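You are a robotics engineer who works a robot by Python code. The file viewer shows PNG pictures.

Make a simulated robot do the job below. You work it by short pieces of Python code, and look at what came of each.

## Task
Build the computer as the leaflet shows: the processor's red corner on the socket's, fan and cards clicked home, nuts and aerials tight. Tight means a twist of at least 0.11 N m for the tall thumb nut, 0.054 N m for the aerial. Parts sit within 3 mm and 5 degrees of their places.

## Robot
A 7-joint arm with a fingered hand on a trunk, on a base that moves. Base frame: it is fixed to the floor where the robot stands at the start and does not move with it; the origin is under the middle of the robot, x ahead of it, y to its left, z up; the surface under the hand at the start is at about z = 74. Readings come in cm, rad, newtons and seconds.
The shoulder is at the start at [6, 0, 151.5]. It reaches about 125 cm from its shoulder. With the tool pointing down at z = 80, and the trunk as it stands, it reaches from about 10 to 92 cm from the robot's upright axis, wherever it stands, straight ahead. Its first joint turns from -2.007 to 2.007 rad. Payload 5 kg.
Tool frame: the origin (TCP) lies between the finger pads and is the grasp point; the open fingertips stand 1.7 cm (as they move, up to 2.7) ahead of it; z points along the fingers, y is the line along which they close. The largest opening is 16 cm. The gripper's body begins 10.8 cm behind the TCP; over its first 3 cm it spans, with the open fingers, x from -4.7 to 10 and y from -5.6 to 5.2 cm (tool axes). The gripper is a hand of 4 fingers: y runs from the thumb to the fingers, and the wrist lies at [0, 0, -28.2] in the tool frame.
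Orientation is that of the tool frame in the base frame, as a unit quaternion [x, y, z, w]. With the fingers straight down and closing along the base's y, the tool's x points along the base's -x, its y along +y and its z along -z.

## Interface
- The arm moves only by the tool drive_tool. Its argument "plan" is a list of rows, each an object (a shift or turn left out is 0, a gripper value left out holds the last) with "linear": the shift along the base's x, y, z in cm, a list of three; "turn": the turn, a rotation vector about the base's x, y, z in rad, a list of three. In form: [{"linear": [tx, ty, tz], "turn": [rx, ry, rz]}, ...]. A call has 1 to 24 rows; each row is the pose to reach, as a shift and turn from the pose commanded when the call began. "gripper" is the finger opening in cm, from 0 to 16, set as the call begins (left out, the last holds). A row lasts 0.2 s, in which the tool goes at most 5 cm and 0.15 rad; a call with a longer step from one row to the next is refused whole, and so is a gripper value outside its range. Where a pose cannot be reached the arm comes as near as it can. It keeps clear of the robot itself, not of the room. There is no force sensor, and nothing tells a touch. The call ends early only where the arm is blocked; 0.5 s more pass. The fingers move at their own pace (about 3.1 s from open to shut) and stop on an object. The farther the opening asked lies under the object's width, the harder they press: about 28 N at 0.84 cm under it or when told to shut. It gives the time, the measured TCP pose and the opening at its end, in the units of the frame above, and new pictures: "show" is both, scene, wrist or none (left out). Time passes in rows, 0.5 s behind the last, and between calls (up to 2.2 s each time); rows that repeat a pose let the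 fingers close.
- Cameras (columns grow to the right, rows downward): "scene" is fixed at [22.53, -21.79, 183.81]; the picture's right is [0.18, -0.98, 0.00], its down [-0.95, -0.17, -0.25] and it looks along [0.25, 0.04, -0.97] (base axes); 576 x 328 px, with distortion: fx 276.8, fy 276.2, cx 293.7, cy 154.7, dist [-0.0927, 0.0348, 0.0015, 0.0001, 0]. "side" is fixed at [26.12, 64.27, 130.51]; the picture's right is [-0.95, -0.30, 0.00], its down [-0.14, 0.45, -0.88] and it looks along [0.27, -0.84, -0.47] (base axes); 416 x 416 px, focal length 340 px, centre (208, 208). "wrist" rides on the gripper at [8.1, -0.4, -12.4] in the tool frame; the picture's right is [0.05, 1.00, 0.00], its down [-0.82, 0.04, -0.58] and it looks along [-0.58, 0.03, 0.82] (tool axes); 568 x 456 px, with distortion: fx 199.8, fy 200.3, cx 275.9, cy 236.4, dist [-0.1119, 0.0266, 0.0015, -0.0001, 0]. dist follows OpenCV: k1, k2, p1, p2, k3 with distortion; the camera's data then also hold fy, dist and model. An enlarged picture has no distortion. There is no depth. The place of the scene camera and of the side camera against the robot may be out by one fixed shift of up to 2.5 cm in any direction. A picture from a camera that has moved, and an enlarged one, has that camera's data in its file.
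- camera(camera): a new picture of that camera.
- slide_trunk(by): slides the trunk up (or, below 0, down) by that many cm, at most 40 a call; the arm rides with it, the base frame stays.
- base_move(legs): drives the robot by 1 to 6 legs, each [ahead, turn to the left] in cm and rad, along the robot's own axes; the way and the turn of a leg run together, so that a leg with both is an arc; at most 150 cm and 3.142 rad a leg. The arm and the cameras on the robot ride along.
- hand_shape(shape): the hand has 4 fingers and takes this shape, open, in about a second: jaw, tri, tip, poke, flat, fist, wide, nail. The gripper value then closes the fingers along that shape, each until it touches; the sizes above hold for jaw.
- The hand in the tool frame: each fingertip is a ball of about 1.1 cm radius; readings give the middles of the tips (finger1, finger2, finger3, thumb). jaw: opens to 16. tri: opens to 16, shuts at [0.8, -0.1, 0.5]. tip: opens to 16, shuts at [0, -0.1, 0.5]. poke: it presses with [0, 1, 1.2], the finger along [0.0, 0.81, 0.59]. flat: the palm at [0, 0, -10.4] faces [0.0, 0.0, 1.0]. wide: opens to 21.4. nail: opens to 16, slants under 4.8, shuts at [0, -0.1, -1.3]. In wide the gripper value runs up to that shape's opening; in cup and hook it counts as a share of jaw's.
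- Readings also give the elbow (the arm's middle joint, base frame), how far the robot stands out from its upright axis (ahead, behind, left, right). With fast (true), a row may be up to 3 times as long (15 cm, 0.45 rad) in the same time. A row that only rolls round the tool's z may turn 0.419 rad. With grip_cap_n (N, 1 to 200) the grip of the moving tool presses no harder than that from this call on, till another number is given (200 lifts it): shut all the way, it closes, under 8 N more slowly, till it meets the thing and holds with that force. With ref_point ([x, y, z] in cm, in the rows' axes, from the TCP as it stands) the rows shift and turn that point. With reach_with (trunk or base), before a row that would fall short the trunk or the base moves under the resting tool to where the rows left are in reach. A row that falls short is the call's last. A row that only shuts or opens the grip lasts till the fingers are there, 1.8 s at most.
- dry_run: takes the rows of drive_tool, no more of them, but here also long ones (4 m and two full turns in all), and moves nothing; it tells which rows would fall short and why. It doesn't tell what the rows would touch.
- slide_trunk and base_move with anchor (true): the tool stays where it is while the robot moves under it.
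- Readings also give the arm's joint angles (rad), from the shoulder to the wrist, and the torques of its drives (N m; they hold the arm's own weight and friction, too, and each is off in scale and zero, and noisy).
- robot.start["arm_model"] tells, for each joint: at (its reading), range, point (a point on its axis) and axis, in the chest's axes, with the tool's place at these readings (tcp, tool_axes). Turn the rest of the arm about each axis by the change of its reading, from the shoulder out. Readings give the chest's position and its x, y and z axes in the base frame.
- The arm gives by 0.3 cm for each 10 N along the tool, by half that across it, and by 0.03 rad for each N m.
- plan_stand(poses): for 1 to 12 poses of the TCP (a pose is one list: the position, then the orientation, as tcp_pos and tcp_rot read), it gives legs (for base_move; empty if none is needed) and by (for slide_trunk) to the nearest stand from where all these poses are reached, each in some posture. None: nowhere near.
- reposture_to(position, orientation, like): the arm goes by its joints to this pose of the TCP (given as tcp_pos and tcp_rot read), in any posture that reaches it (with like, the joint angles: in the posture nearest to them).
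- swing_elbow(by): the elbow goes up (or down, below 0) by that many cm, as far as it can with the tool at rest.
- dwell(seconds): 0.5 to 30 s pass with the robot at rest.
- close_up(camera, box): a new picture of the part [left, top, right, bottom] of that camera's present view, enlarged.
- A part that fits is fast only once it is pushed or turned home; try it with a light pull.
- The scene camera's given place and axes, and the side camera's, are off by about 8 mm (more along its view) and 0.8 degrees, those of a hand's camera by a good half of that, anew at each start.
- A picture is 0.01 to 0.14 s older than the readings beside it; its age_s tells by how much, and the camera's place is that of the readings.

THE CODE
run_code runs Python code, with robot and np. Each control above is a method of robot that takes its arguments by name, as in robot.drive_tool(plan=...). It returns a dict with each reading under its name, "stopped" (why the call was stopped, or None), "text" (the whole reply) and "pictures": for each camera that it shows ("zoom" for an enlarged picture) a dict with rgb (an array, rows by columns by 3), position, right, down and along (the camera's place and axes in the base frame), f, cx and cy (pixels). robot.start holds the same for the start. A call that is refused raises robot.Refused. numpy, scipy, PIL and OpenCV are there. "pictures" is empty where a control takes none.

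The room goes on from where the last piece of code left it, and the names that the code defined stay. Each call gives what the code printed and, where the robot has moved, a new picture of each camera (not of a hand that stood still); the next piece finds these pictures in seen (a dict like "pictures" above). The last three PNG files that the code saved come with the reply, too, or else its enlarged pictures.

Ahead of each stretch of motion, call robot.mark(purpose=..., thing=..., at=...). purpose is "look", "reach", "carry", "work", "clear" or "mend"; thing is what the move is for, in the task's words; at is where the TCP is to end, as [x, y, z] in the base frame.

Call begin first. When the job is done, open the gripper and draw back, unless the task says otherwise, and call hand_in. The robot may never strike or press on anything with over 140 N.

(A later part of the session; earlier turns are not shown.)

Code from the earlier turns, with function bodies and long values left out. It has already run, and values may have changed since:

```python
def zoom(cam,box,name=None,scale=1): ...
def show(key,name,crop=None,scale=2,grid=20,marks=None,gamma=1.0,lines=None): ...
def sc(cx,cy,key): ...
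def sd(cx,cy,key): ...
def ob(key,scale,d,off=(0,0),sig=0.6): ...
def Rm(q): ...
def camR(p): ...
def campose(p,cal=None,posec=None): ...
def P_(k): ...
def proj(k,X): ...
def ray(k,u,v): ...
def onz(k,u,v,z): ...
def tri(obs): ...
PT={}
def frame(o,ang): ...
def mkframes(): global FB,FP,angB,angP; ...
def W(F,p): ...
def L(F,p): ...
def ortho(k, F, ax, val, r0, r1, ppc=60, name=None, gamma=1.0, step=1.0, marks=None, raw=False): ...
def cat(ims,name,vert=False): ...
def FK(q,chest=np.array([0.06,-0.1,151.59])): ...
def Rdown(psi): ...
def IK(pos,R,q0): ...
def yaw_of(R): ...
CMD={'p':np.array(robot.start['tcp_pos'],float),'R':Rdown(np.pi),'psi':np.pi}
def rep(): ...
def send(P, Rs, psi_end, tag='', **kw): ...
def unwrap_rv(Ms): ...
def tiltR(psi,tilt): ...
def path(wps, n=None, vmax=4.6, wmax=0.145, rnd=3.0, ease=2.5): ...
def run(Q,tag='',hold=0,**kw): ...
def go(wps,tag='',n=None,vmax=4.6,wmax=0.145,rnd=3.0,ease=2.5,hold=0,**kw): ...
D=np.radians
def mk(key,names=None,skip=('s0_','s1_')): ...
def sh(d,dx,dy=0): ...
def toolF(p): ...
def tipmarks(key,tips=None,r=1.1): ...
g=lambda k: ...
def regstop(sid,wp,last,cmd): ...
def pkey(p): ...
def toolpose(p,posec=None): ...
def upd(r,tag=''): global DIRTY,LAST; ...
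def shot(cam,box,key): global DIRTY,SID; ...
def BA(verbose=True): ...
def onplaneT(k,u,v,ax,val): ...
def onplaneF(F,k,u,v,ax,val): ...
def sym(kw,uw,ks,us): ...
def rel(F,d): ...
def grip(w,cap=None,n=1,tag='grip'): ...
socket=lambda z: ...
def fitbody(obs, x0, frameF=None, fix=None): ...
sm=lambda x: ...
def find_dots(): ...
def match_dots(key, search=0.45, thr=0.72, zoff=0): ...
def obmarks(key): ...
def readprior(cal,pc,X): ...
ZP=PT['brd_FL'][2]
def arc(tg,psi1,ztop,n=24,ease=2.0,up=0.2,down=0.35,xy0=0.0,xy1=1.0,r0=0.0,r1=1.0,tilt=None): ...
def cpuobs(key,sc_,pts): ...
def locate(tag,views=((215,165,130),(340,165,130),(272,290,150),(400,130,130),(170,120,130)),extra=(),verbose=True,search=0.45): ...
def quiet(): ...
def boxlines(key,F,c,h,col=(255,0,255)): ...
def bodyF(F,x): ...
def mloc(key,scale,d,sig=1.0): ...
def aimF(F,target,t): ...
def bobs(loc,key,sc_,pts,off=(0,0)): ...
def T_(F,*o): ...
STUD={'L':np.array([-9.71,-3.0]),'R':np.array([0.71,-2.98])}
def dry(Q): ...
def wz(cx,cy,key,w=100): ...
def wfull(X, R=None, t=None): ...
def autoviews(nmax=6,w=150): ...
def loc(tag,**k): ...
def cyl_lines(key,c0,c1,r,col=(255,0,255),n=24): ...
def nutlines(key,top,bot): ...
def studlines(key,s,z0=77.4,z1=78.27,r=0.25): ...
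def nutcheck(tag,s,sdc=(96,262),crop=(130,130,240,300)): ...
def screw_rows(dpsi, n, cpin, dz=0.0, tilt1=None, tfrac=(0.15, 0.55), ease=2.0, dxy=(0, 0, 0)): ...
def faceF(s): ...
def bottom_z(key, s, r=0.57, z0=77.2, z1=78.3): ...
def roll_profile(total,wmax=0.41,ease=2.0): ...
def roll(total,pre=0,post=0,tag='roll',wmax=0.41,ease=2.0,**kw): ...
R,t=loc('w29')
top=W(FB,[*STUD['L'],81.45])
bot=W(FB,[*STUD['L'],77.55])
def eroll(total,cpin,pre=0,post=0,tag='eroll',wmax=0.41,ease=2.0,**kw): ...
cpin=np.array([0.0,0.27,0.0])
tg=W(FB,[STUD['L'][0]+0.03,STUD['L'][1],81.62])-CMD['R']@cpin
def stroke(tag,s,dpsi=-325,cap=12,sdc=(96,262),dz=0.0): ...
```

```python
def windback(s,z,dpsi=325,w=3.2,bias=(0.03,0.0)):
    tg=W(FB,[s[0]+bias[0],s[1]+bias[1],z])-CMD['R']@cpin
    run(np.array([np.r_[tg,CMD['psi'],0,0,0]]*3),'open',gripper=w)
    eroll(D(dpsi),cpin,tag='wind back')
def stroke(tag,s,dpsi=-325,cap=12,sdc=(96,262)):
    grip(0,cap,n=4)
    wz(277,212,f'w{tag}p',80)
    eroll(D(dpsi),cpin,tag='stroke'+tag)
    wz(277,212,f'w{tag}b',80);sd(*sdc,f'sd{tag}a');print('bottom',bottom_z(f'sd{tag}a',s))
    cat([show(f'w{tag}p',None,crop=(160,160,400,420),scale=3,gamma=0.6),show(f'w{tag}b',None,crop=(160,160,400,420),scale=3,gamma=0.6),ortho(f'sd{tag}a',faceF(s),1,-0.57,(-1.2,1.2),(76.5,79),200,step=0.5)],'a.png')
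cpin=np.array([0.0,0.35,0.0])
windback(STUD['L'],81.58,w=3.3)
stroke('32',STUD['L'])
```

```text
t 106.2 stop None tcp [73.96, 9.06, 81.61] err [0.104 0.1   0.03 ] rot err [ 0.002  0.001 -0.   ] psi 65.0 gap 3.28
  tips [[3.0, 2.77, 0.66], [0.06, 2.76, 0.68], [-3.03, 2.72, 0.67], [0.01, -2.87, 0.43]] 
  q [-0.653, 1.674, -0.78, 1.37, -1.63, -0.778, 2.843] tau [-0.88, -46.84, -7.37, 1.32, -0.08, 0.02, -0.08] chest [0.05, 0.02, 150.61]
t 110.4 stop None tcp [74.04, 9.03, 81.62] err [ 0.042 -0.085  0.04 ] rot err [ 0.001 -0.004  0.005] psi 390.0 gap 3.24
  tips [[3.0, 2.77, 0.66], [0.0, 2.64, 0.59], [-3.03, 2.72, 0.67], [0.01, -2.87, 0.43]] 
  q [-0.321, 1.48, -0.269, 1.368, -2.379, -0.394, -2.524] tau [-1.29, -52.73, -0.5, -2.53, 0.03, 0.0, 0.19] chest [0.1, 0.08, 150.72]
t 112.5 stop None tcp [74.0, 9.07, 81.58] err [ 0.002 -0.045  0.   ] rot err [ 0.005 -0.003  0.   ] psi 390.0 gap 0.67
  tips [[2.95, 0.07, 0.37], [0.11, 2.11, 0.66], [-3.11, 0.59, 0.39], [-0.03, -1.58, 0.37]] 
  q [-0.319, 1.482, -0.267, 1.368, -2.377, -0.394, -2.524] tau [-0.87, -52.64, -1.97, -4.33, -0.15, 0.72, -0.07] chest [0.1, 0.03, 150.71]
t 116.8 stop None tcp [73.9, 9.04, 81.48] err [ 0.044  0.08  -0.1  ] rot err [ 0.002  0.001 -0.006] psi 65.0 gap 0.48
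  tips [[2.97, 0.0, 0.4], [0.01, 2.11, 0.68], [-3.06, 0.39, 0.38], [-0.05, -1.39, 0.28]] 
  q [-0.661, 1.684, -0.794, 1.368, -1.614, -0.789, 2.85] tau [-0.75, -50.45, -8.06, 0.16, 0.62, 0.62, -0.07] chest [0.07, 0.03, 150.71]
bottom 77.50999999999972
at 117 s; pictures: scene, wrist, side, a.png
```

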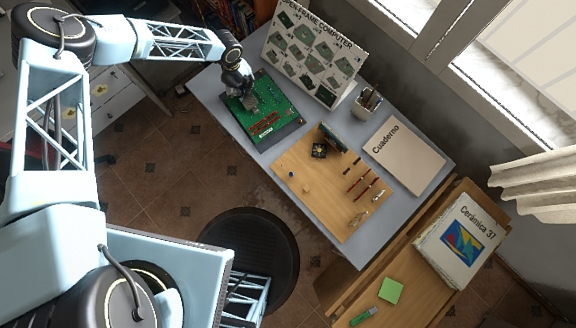

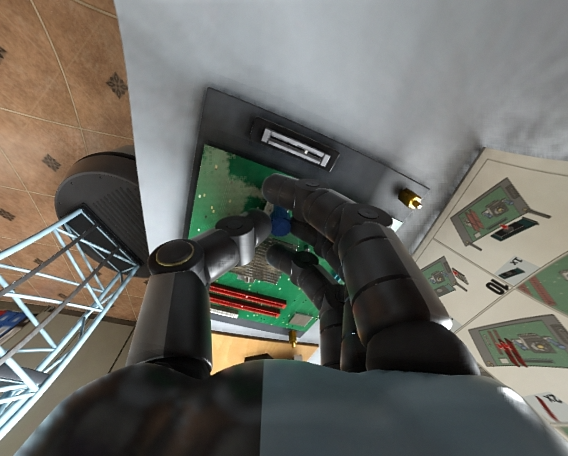

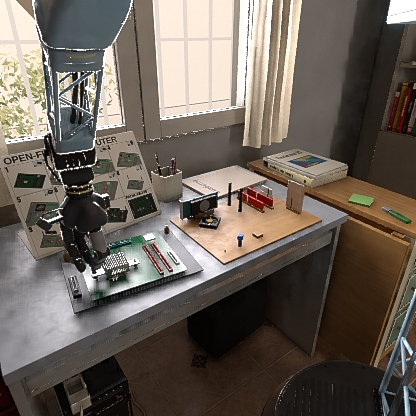

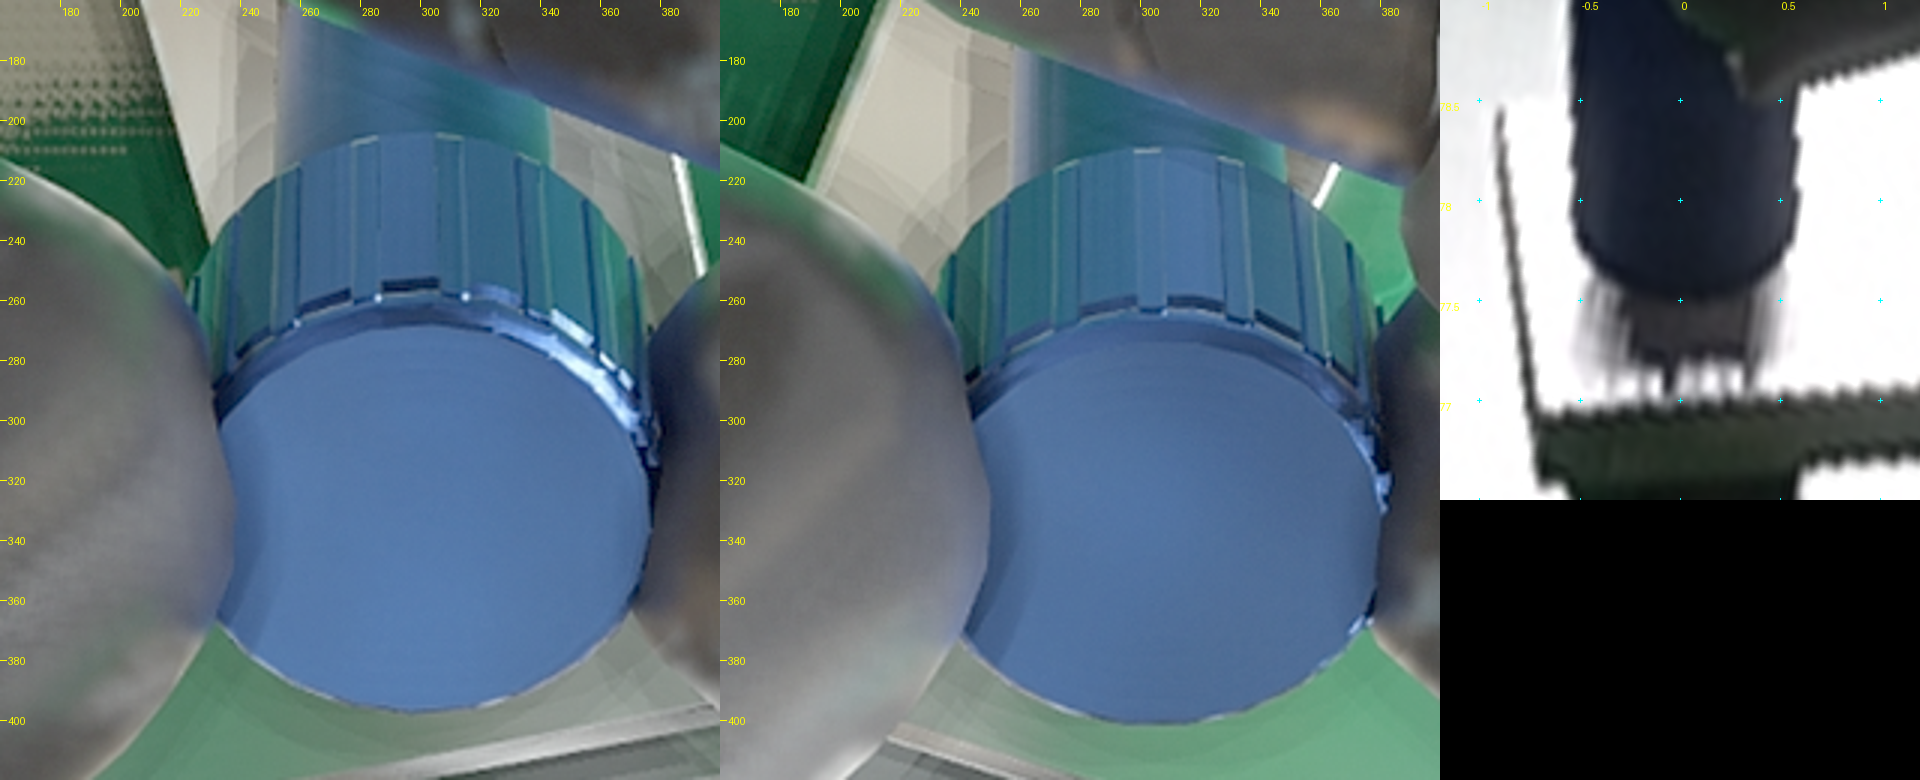

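```python
def wshow(keys,name): cat([show(k,None,crop=(190,170,430,420),scale=2,gamma=0.6) for k in keys],name)
def shiftpin(y,cap,n=3):
    global cpin
    new=np.array([0,y,0.]);p=CMD['p']+CMD['R']@(cpin-new);cpin=new
    run(np.array([np.r_[p,CMD['psi'],0,0,0]]*n),'squeeze',grip_cap_n=cap)
windback(STUD['L'],81.56,dpsi=340,w=3.3)
stroke('33',STUD['L'],dpsi=-230)
shiftpin(0.6,20);wz(277,212,'w34a',80)
eroll(D(-60),cpin,tag='tighten',wmax=0.3);wz(277,212,'w34b',80)
wshow(['w33p','w33b','w34a','w34b'],'b.png')
sd(96,262,'sd34a');print('bottom',bottom_z('sd34a',STUD['L']))
show('sd34a','c.png',scale=2)
```

```text
t 118.9 stop None tcp [74.04, 8.93, 81.43] err [ 0.184 -0.03  -0.13 ] rot err [-0.001  0.002 -0.   ] psi 65.0 gap 3.42
  tips [[2.99, 2.69, 0.63], [0.04, 2.75, 0.51], [-3.0, 2.61, 0.62], [0.01, -3.04, 0.4]] 
  q [-0.66, 1.686, -0.794, 1.365, -1.616, -0.789, 2.847] tau [0.09, -48.03, -6.98, 1.82, -0.09, 0.33, -0.17] chest [-0.01, 0.06, 150.71]
t 123.2 stop None tcp [74.04, 8.91, 81.43] err [ 0.114 -0.149 -0.13 ] rot err [-0.002 -0.001  0.008] psi 405.0 gap 3.38
  tips [[2.99, 2.69, 0.63], [0.0, 2.68, 0.63], [-3.0, 2.61, 0.62], [-0.03, -2.86, 0.33]] 
  q [-0.278, 1.477, -0.204, 1.363, -2.545, -0.363, -2.672] tau [-1.98, -51.03, 4.04, -2.8, -0.11, -0.03, -0.2] chest [-0.12, 0.05, 150.85]
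t 125.9 stop None tcp [73.98, 9.1, 81.41] err [ 0.054  0.041 -0.15 ] rot err [-0.002 -0.001  0.002] psi 405.0 gap 0.53
  tips [[3.0, 0.53, 0.38], [0.03, 2.09, 0.65], [-2.99, 0.31, 0.44], [0.04, -1.52, 0.31]] 
  q [-0.279, 1.477, -0.206, 1.363, -2.541, -0.363, -2.667] tau [-0.67, -52.21, 0.93, -3.73, -0.02, 0.7, 0.06] chest [0.06, 0.08, 150.94]
t 128.9 stop None tcp [74.2, 8.37, 81.45] err [ 0.057 -0.093 -0.11 ] rot err [ 0.     0.002 -0.007] psi 175.0 gap 0.42
  tips [[3.06, 0.4, 0.36], [0.02, 2.22, 0.7], [-3.02, 0.19, 0.39], [0.01, -1.4, 0.23]] 
  q [-0.611, 1.651, -0.73, 1.36, -1.688, -0.735, 0.93] tau [-3.27, -50.42, -4.63, 0.38, 0.27, -0.81, -0.21] chest [-0.02, 0.02, 150.86]
bottom 77.45999999999977
t 129.7 stop None tcp [74.14, 8.25, 81.58] err [0.019 0.036 0.02 ] rot err [ 0.006 -0.     0.001] psi 175.0 gap 0.32
  tips [[3.01, -0.06, 0.24], [-0.06, 2.28, 0.71], [-2.94, -0.13, 0.24], [0.0, -1.29, 0.28]] 
  q [-0.607, 1.649, -0.728, 1.361, -1.686, -0.735, 0.918] tau [-1.17, -50.37, -6.69, 1.92, -0.33, -0.33, 0.02] chest [-0.04, 0.05, 150.86]
t 131.1 stop None tcp [73.77, 8.51, 81.54] err [ 0.14  -0.048 -0.02 ] rot err [ 0.002 -0.001 -0.002] psi 115.0 gap 0.18
  tips [[3.01, -0.06, 0.24], [-0.06, 2.28, 0.71], [-2.91, -0.17, 0.14], [0.05, -1.18, 0.19]] 
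  q [-0.637, 1.663, -0.754, 1.379, -1.639, -0.75, 1.955] tau [-1.15, -48.38, -7.47, 1.2, 0.25, -0.32, -0.09] chest [-0.07, 0.06, 150.86]
bottom 77.44999999999978
at 131 s; pictures: scene, wrist, side, a.png, b.png, c.png
```

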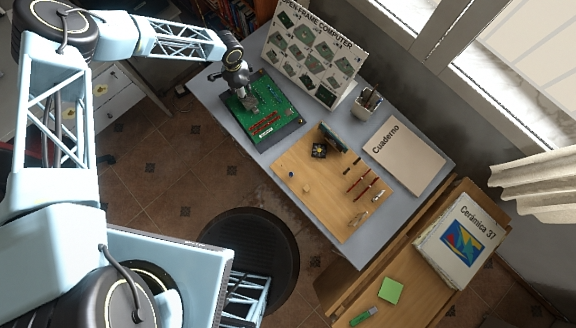

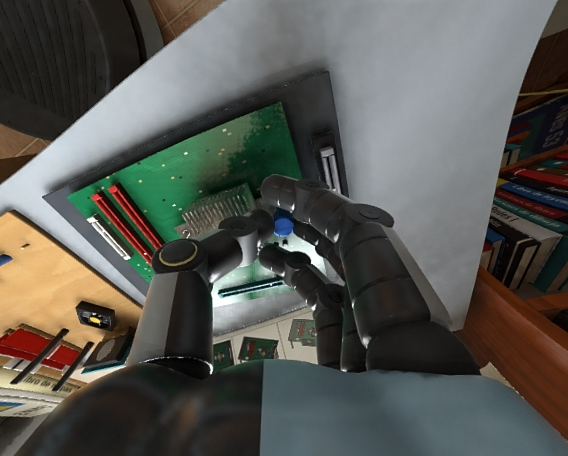

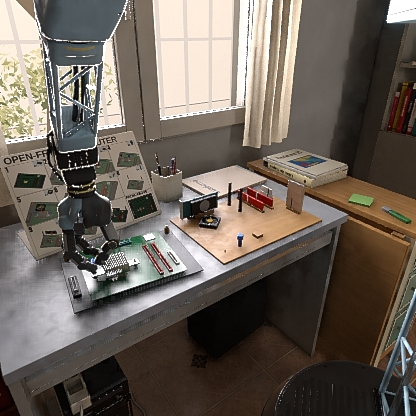

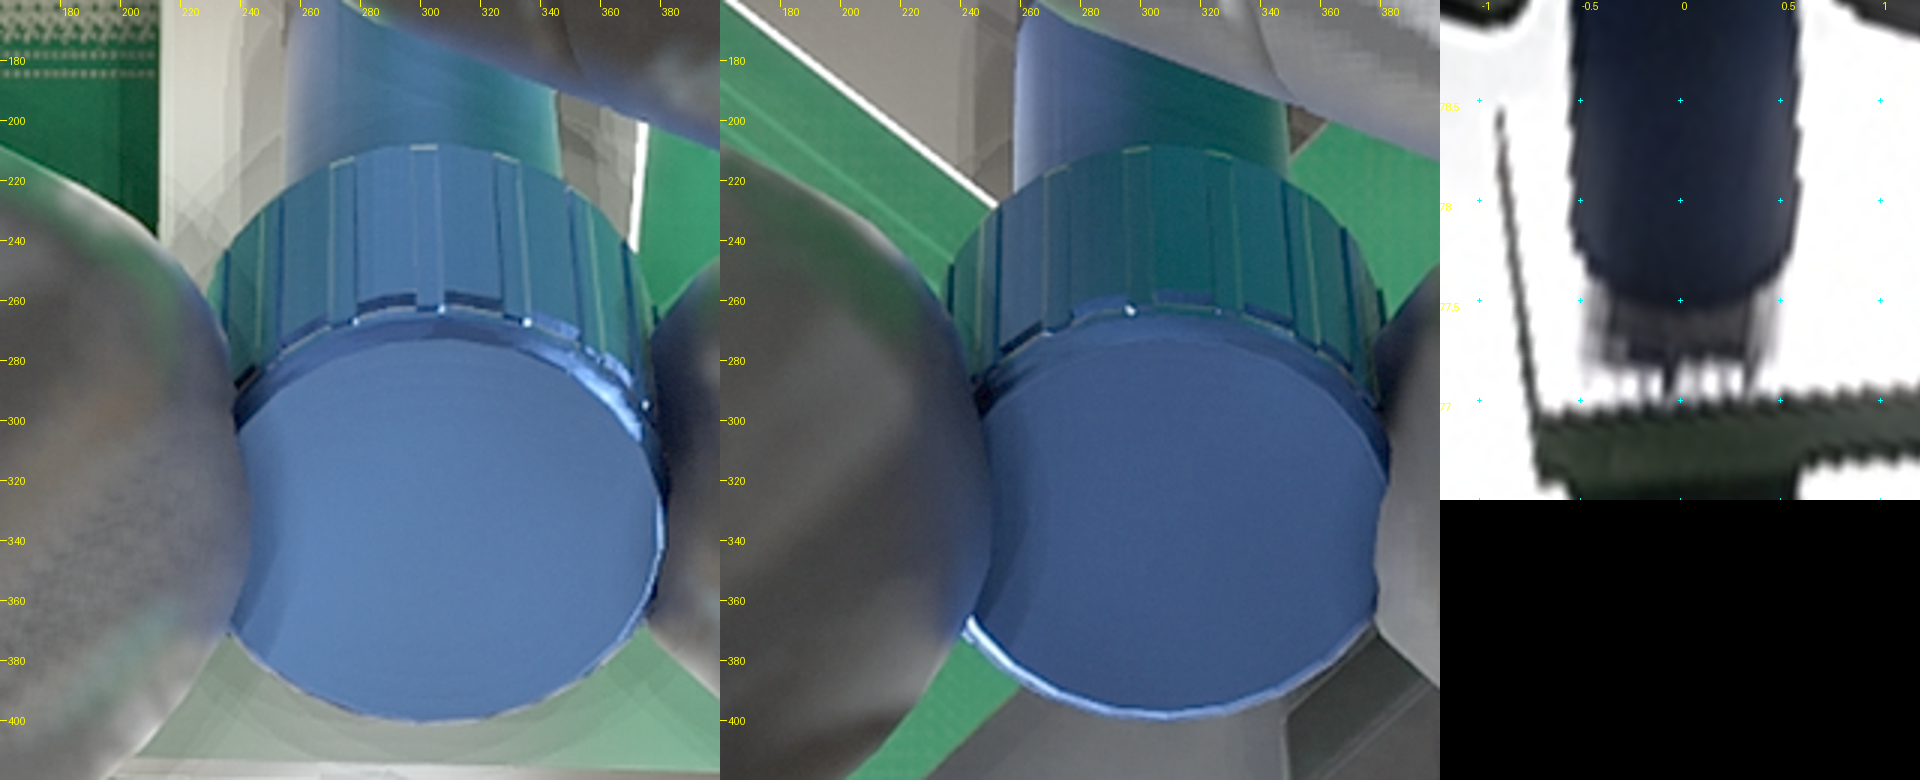

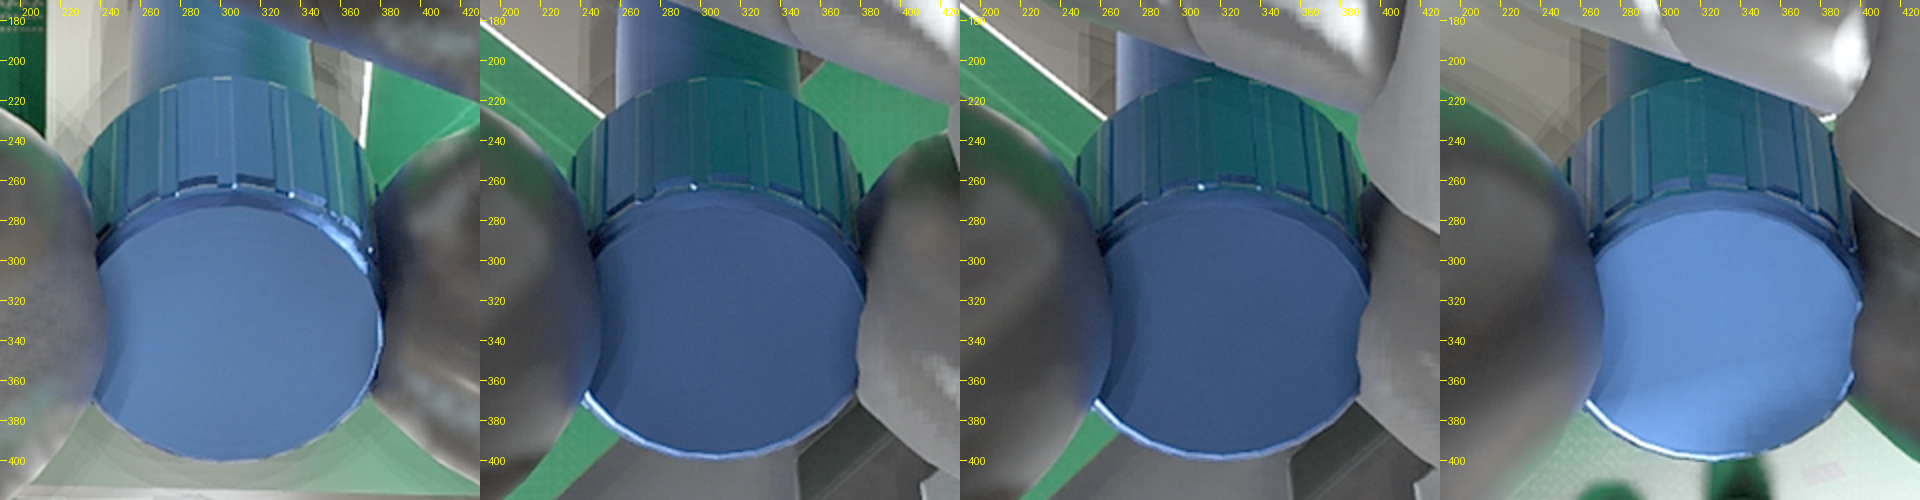

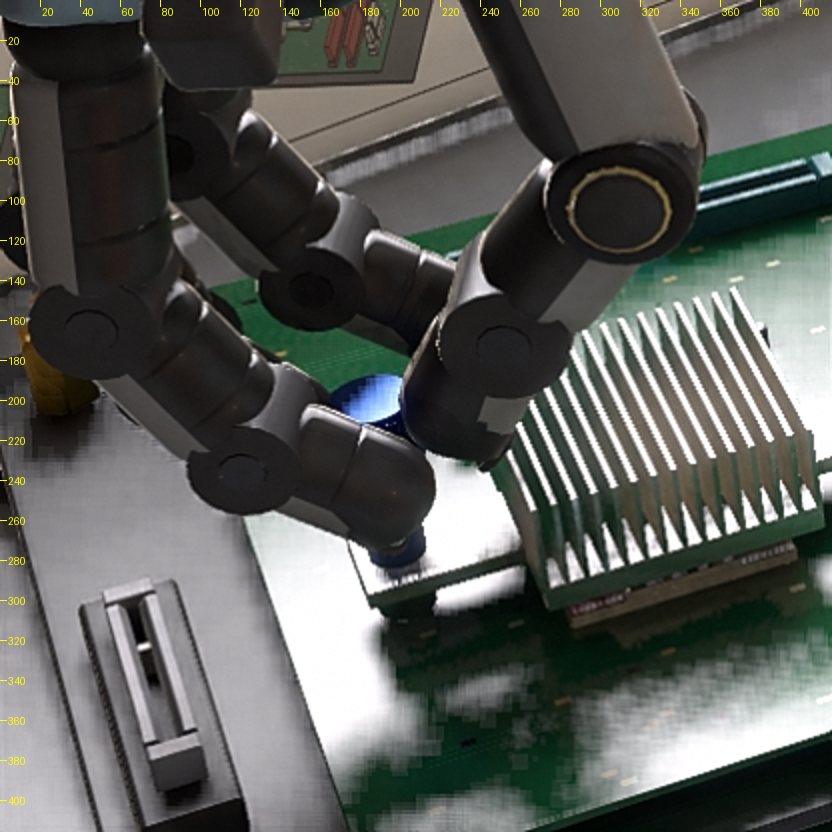

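```python
eroll(D(-50),cpin,tag='tighten',wmax=0.3);wz(277,212,'w35b',80)
wshow(['w34b','w35b'],'b.png')
sd(96,262,'sd35a');print('bottom',bottom_z('sd35a',STUD['L']))
cat([ortho(k,faceF(STUD['L']),1,-0.57,(-1.2,1.2),(76.5,79),200,step=0.5) for k in('sd32a','sd33a','sd34a','sd35a')],'a.png')
```

```text
t 132.3 stop None tcp [73.74, 9.15, 81.45] err [ 0.11   0.085 -0.11 ] rot err [-0.002 -0.004 -0.006] psi 65.0 gap 0.17
  tips [[3.01, -0.06, 0.24], [-0.06, 2.28, 0.71], [-2.91, -0.17, 0.14], [0.05, -1.18, 0.19]] 
  q [-0.654, 1.672, -0.77, 1.375, -1.623, -0.761, 2.84] tau [-2.21, -50.03, -8.09, 0.26, 0.19, 0.94, -0.1] chest [-0.03, -0.02, 150.8]
bottom 77.4299999999998
at 132 s; pictures: scene, wrist, side, b.png, a.png
```

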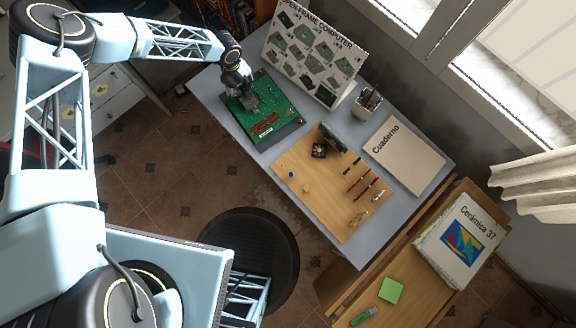

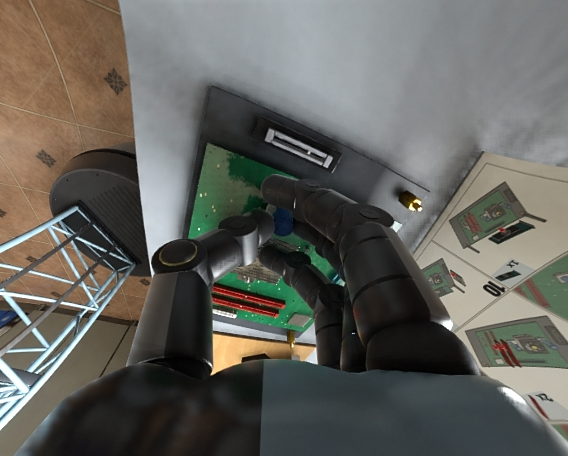

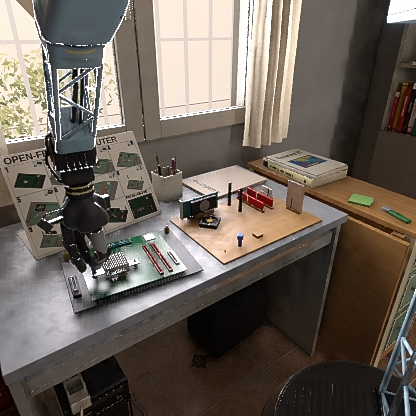

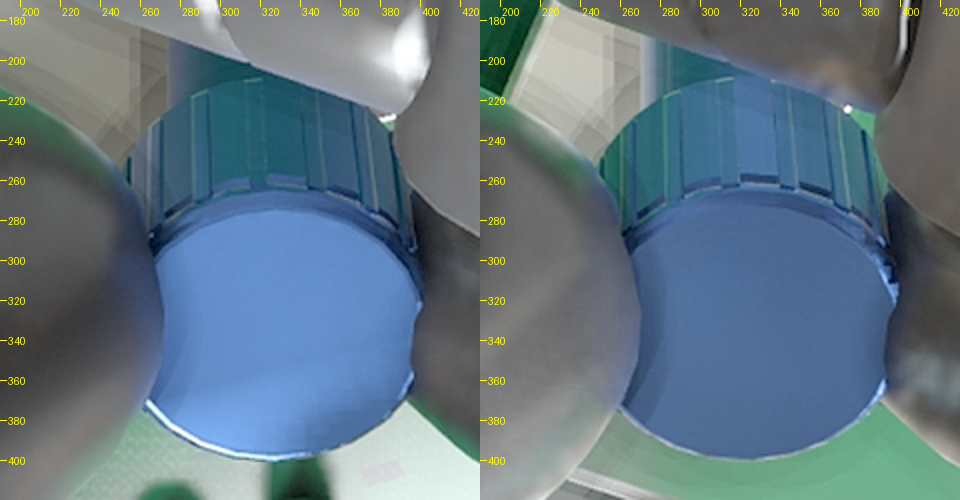

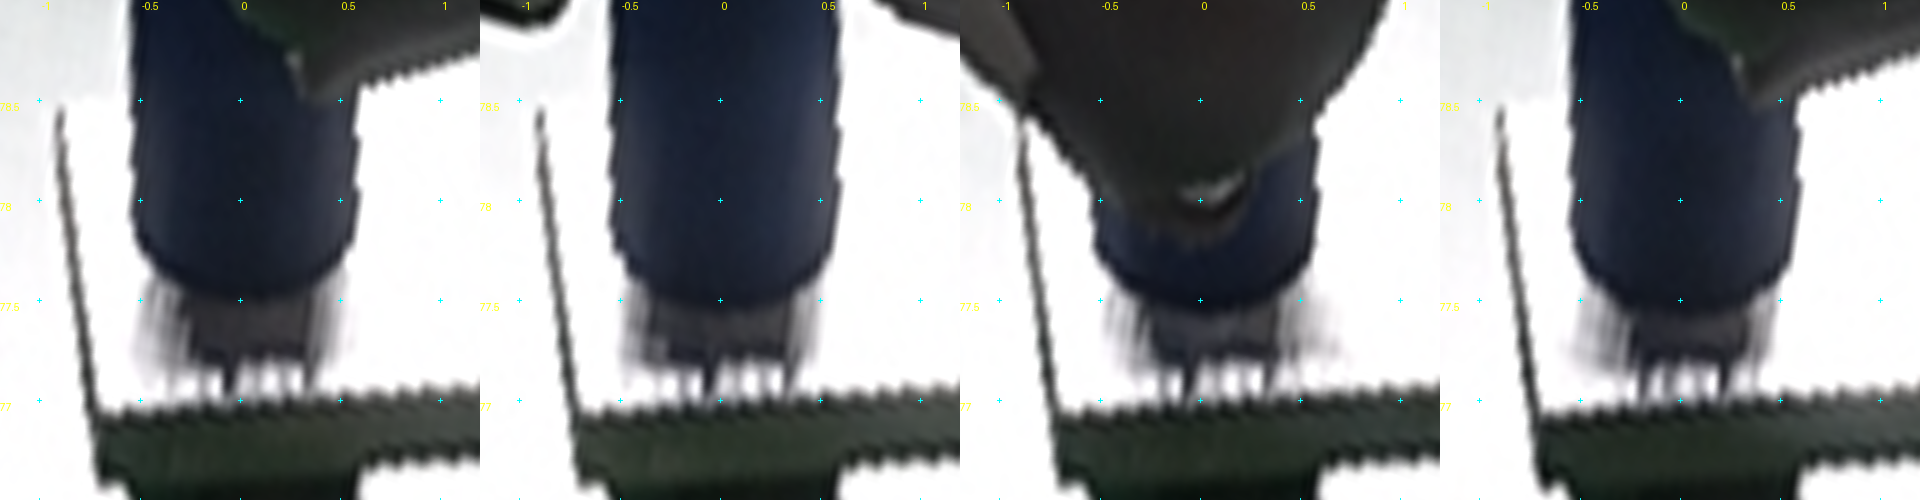

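```python
cpin=np.array([0,0.65,0.])
windback(STUD['L'],81.5,dpsi=340,w=3.9)
grip(0,20,n=3);wz(277,212,'w36a',80)
eroll(D(-290),cpin,tag='tighten');wz(277,212,'w36b',80)
eroll(D(-50),cpin,tag='tighten',wmax=0.3);wz(277,212,'w36c',80)
wshow(['w36a','w36b','w36c'],'b.png')
sd(96,262,'sd36a');print('bottom',bottom_z('sd36a',STUD['L']))
cat([ortho(k,faceF(STUD['L']),1,-0.57,(-1.2,1.2),(76.5,79),200,step=0.5) for k in('sd35a','sd36a')],'a.png')
```

```text
t 134.5 stop None tcp [73.7, 9.07, 81.33] err [ 0.116 -0.017 -0.17 ] rot err [-0.001 -0.003 -0.   ] psi 65.0 gap 3.9
  tips [[2.92, 3.02, 0.57], [-0.04, 3.22, 0.75], [-2.94, 3.02, 0.63], [0.04, -3.2, 0.42]] 
  q [-0.654, 1.674, -0.77, 1.374, -1.625, -0.761, 2.834] tau [-1.47, -47.99, -6.78, 1.15, 0.03, -0.02, -0.03] chest [0.0, -0.03, 150.8]
Traceback (most recent call last):
  File "code67", line 3, in <module>
    windback(STUD['L'],81.5,dpsi=340,w=3.9)
    ~~~~~~~~^^^^^^^^^^^^^^^^^^^^^^^^^^^^^^^
  File "code64", line 5, in windback
    eroll(D(dpsi),cpin,tag='wind back')
    ~~~~~^^^^^^^^^^^^^^^^^^^^^^^^^^^^^^
  File "code62", line 5, in eroll
    out=robot.drive_tool(plan=[dict(turn=[0,0,float(x)]) for x in s],ref_point=[float(x) for x in rp],**kw)
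Refused: row 2 steps farther than a row can; nothing moved
at 135 s; pictures: scene, wrist, side
```

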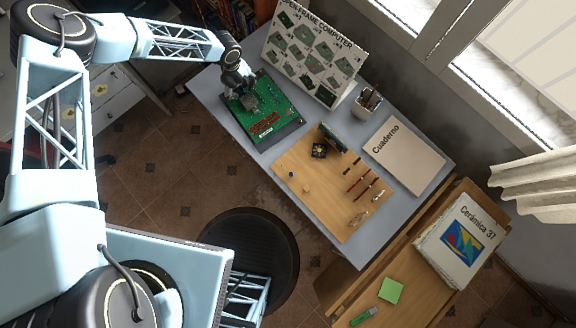

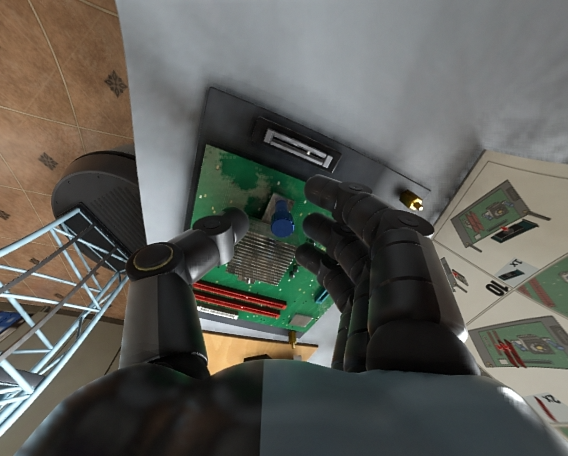

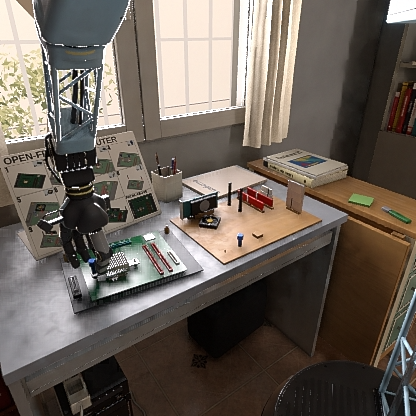

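```python
def eroll(total,cpin,pre=0,post=0,tag='eroll',wmax=0.41,ease=2.0,hop=0.0,dz=0.0,**kw):
    ecc=np.hypot(cpin[0],cpin[1]);wmax=min(wmax,0.175/max(ecc,1e-3))
    s=np.r_[np.zeros(pre),roll_profile(total,wmax,ease)];s=np.r_[s,np.full(post,total)];assert len(s)<=24
    fr=s/total;z=dz*fr+hop*np.minimum(1,np.minimum(fr,1-fr)/0.22)
    rp=CMD['R']@np.array(cpin,float);C=CMD['p']+rp+[0,0,dz]
    out=robot.drive_tool(plan=[dict(turn=[0,0,float(x)],linear=[0,0,float(h)]) for x,h in zip(s,z)],ref_point=[float(x) for x in rp],**kw)
    CMD['psi']+=total;CMD['R']=tiltR(CMD['psi'],CMD['tilt']);CMD['p']=C-CMD['R']@np.array(cpin,float)
    upd(out,tag)
    if out['stopped']: print('STOPPED',out['text'])
    rep();return out
eroll(D(340),cpin,tag='wind back',hop=0.25,dz=0.05)
grip(0,20,n=3);wz(277,212,'w36a',80)
eroll(D(-290),cpin,tag='tighten');wz(277,212,'w36b',80)
eroll(D(-50),cpin,tag='tighten',wmax=0.3);wz(277,212,'w36c',80)
wshow(['w36a','w36b','w36c'],'b.png')
sd(96,262,'sd36a');print('bottom',bottom_z('sd36a',STUD['L']))
cat([ortho(k,faceF(STUD['L']),1,-0.57,(-1.2,1.2),(76.5,79),200,step=0.5) for k in('sd35a','sd36a')],'a.png')
```

```text
t 139.8 stop None tcp [73.92, 9.47, 81.64] err [0.206 0.198 0.09 ] rot err [-0.003 -0.003 -0.001] psi 405.0 gap 3.83
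  tips [[2.92, 3.02, 0.57], [0.06, 3.08, 0.76], [-2.94, 3.02, 0.63], [0.04, -3.2, 0.42]] 
  q [-0.363, 1.491, -0.319, 1.375, -2.271, -0.417, -2.845] tau [-0.55, -49.73, -0.94, -1.96, 0.01, 0.01, -0.08] chest [0.0, 0.1, 150.8]
t 142.3 stop None tcp [73.71, 9.46, 81.47] err [-0.004  0.188 -0.08 ] rot err [-0.001 -0.003 -0.001] psi 405.0 gap 0.27
  tips [[2.95, -0.22, 0.19], [-0.02, 2.67, 0.71], [-2.97, 0.3, 0.26], [-0.01, -1.04, 0.28]] 
  q [-0.365, 1.491, -0.319, 1.375, -2.269, -0.417, -2.841] tau [2.06, -52.35, -3.1, -3.54, 0.02, 1.02, -0.06] chest [-0.01, 0.1, 150.8]
t 146.7 stop None tcp [73.63, 8.22, 81.52] err [ 0.046 -0.317 -0.03 ] rot err [-0.001  0.003 -0.003] psi 115.0 gap 0.0
  tips [[3.03, -0.44, 0.21], [-0.03, 2.55, 0.73], [-2.94, 0.09, 0.31], [-0.01, -0.86, 0.32]] 
  q [-0.639, 1.667, -0.764, 1.379, -1.639, -0.763, 1.957] tau [-5.69, -54.75, -4.14, -3.37, 1.65, -0.69, 0.01] chest [0.04, 0.01, 150.65]
t 148.0 stop None tcp [73.35, 8.95, 81.48] err [-0.234 -0.137 -0.07 ] rot err [-0.003  0.001 -0.003] psi 65.0 gap 0.0
  tips [[3.01, -0.53, 0.24], [-0.03, 2.55, 0.73], [-2.94, 0.09, 0.31], [-0.01, -1.01, 0.3]] 
  q [-0.658, 1.674, -0.777, 1.382, -1.621, -0.771, 2.833] tau [-1.62, -55.65, -9.59, -4.65, 2.24, 1.33, 0.25] chest [-0.02, -0.0, 150.73]
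bottom 77.41499999999981
at 148 s; pictures: scene, wrist, side, b.png, a.png
```

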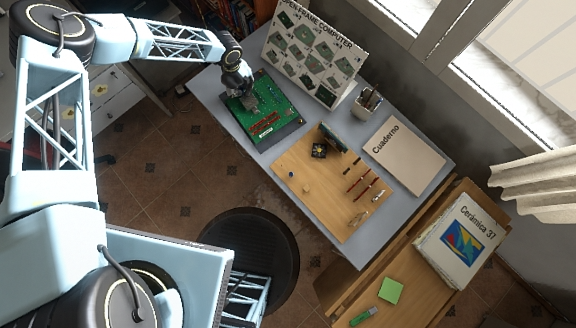

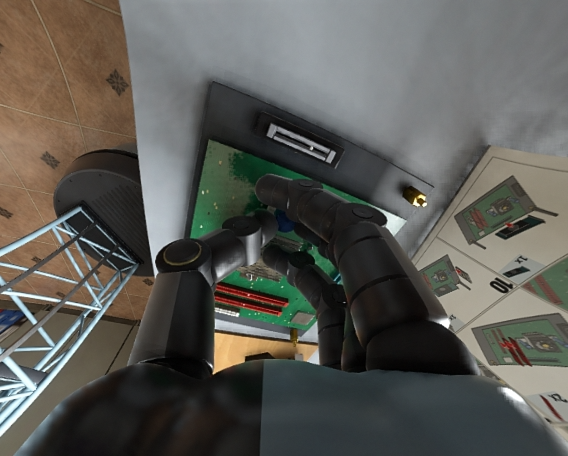

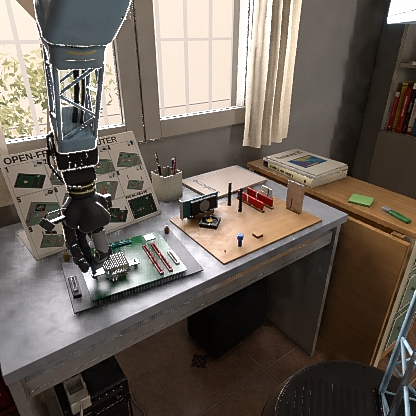

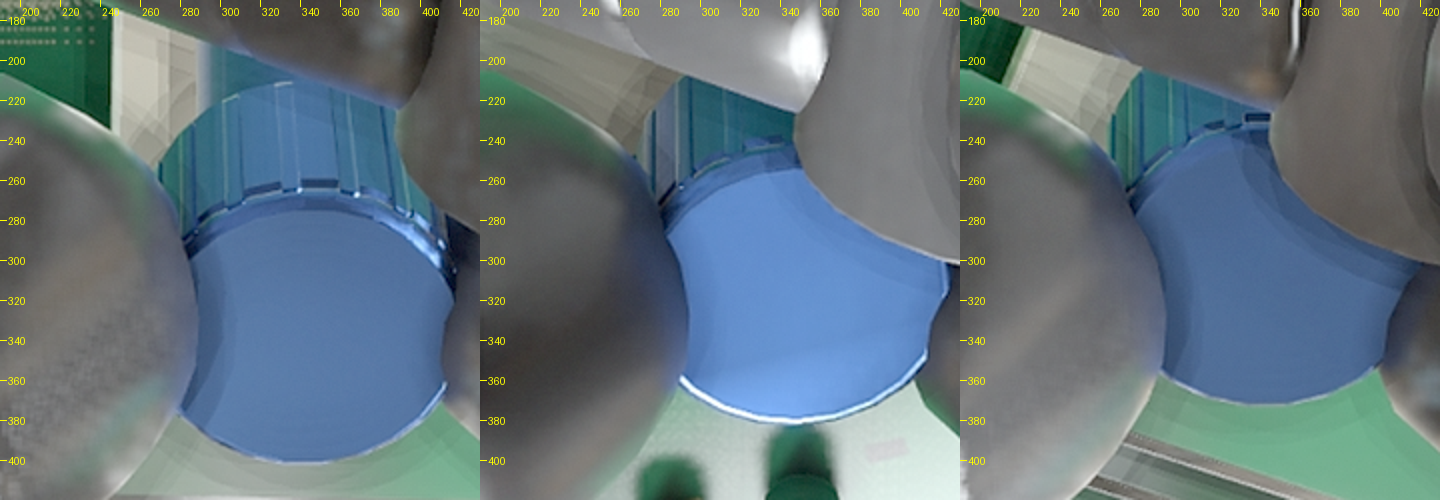

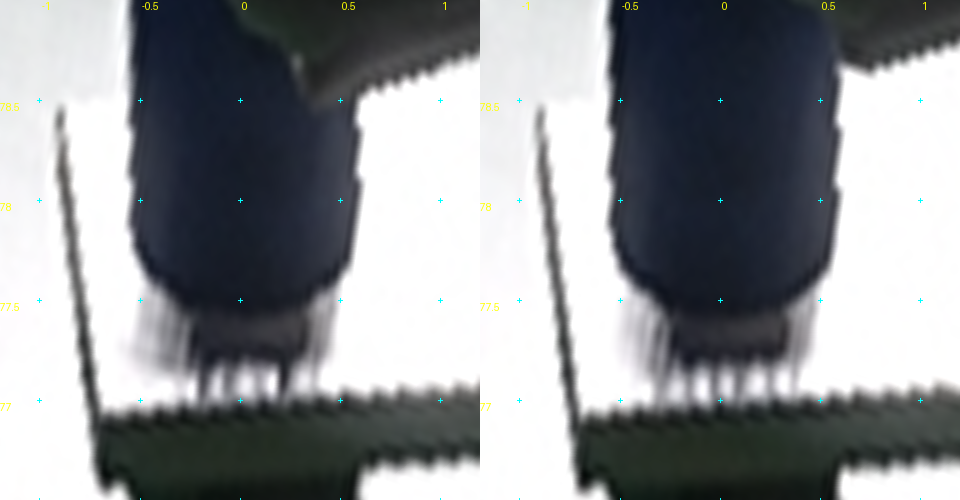

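```python
robot.mark(purpose='clear',thing='first thumb nut',at=list(CMD['p']+[0,0,3]))
grip(3.9,n=3,tag='release nut1')
n2=L(FP,PT['nut2'])
robot.mark(purpose='reach',thing='second thumb nut',at=list(W(FP,[n2[0],n2[1],78.9])))
Q=arc(W(FP,[n2[0],n2[1],81.3]),D(228),86.0,n=24,ease=2.5,up=0.16,down=0.22,xy0=0.08,xy1=0.95,r0=0.04,r1=1.0,tilt=[-0.085,0,0])
if dry(Q):
    run(Q,'above nut2',gripper=3.0)
    wz(275,215,'w37a',200);sd(100,262,'sd37a')
    show('w37a','a.png',scale=2.2,marks=mk('w37a'),lines=tipmarks('w37a'));show('sd37a','b.png',scale=2.4,marks=mk('sd37a',('d','key')))
```

```text
t 150.3 stop None tcp [73.76, 9.13, 81.63] err [0.176 0.043 0.08 ] rot err [-0.001 -0.003 -0.   ] psi 65.0 gap 3.97
  tips [[2.99, 3.0, 0.57], [-0.08, 3.6, 0.71], [-3.01, 3.0, 0.74], [0.05, -3.19, 0.37]] 
  q [-0.656, 1.672, -0.777, 1.377, -1.621, -0.771, 2.838] tau [-2.02, -48.87, -6.69, 2.47, -0.01, 0.0, -0.13] chest [0.11, 0.11, 150.76]
arc max step 3.12 cm 0.132 rad
every row is in reach
t 155.7 stop None tcp [43.24, -17.87, 81.36] err [0.049 0.02  0.06 ] rot err [-0.    -0.003  0.002] psi 228.0 gap 3.0
  tips [[2.98, 2.48, 0.62], [0.02, 2.5, 0.63], [-3.02, 2.53, 0.66], [0.04, -2.8, 0.39]] 
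  q [-0.503, 1.864, -0.836, 1.977, -1.018, -1.122, -0.986] tau [-1.54, -35.59, -7.3, 10.18, -0.06, -0.1, 0.05] chest [0.09, 0.14, 150.74]
at 156 s; pictures: scene, wrist, side, a.png, b.png
```

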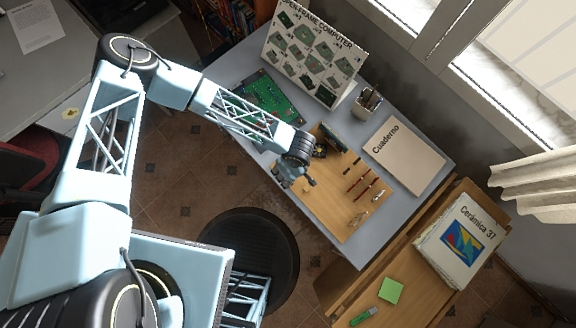

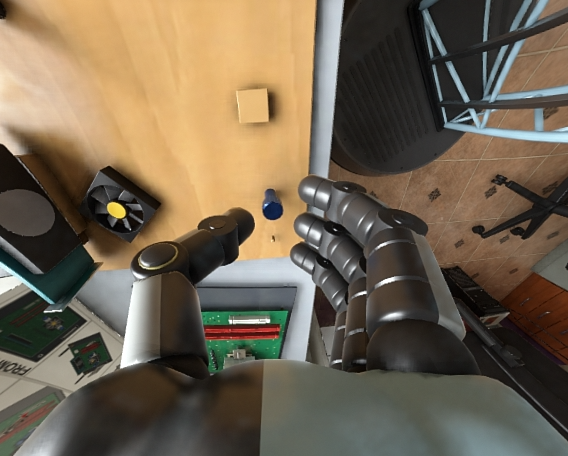

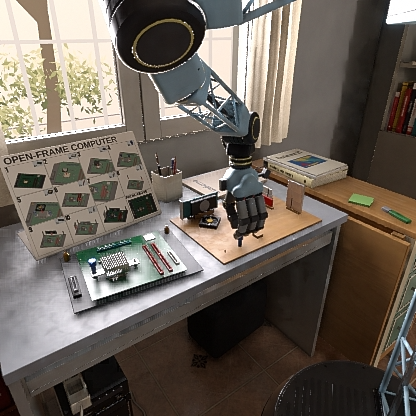

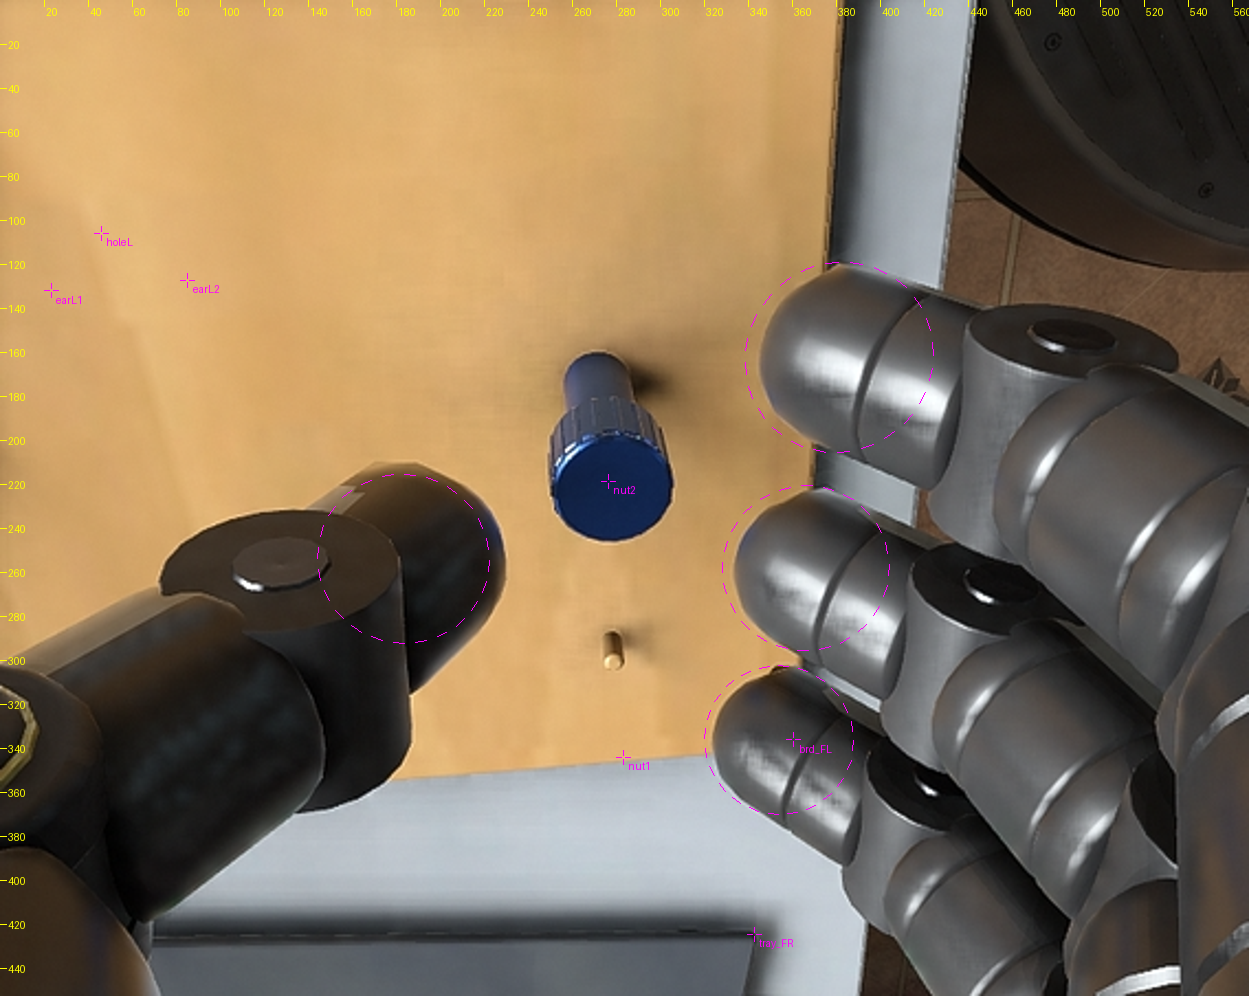

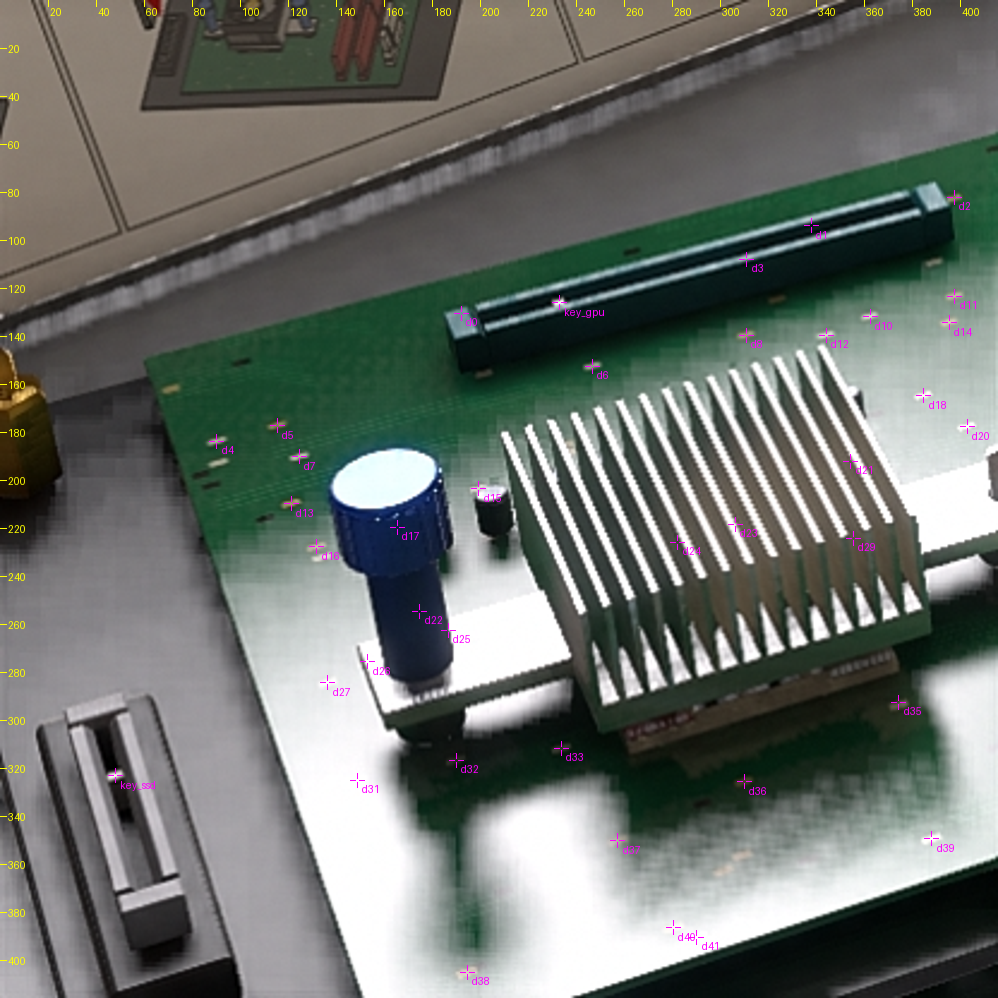

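```python
R,t=mloc('w37a',2.2,dict(nut2=(612,486),tray_FR=(756,937)))
c=(PT['nut2']-t)@R;print('nut in tool',c)
p=CMD['p']+R@(c-np.array([0,0.25,0.2]))
go([(p,None)],'nut2 down',vmax=1.2)
grip(0,8,n=6)
wz(277,212,'w38a',80)
robot.mark(purpose='carry',thing='second thumb nut',at=list(W(FB,[*STUD['R'],81.8])))
go([(CMD['p']+[0,0,2.5],None)],'nut2 lift',vmax=0.9)
wz(277,212,'w38b',80)
cat([show('w38a',None,scale=1.6),show('w38b',None,scale=1.6)],'a.png')
```

```text
mloc res [-0.3 -0.2  0.1  0.1] corr [ 0.004 -0.059 -0.056  0.    -0.     0.   ] 
 P: [-11.983 -10.863  81.378] true-cmd [-0.005  0.1    0.078] rot [3.1 0.7 0.4]
nut in tool [ 0.017 -0.122  2.7  ]
4 rows
t 156.8 stop None tcp [43.44, -17.99, 78.68] err [ 0.135  0.022 -0.097] rot err [ 0.002 -0.002  0.002] psi 228.0 gap 3.0
  tips [[2.98, 2.48, 0.62], [0.02, 2.5, 0.63], [-3.02, 2.53, 0.66], [0.04, -2.8, 0.39]] 
  q [-0.443, 1.85, -0.782, 1.925, -1.021, -1.04, -1.016] tau [-0.89, -36.24, -7.71, 10.3, -0.15, -0.07, -0.11] chest [0.06, 0.0, 150.85]
t 158.9 stop None tcp [43.43, -17.99, 78.71] err [ 0.125  0.022 -0.067] rot err [ 0.    -0.005 -0.001] psi 228.0 gap 0.67
  tips [[2.94, 0.54, 0.39], [-0.01, 1.96, 0.73], [-2.97, 0.26, 0.54], [-0.05, -1.73, 0.28]] 
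  q [-0.445, 1.85, -0.782, 1.925, -1.021, -1.04, -1.014] tau [-1.51, -34.78, -6.73, 10.2, -0.04, -0.14, 0.01] chest [0.07, 0.03, 150.85]
5 rows
t 160.2 stop None tcp [43.33, -18.05, 81.33] err [ 0.025 -0.038  0.053] rot err [ 0.    -0.005 -0.001] psi 228.0 gap 0.67
  tips [[2.94, 0.54, 0.39], [-0.01, 1.96, 0.73], [-2.97, 0.26, 0.54], [-0.05, -1.73, 0.28]] 
  q [-0.45, 1.815, -0.798, 1.976, -1.038, -1.058, -1.031] tau [-0.74, -35.95, -7.39, 9.68, -0.31, -0.21, -0.15] chest [0.06, 0.03, 150.85]
at 160 s; pictures: scene, wrist, side, a.png
```

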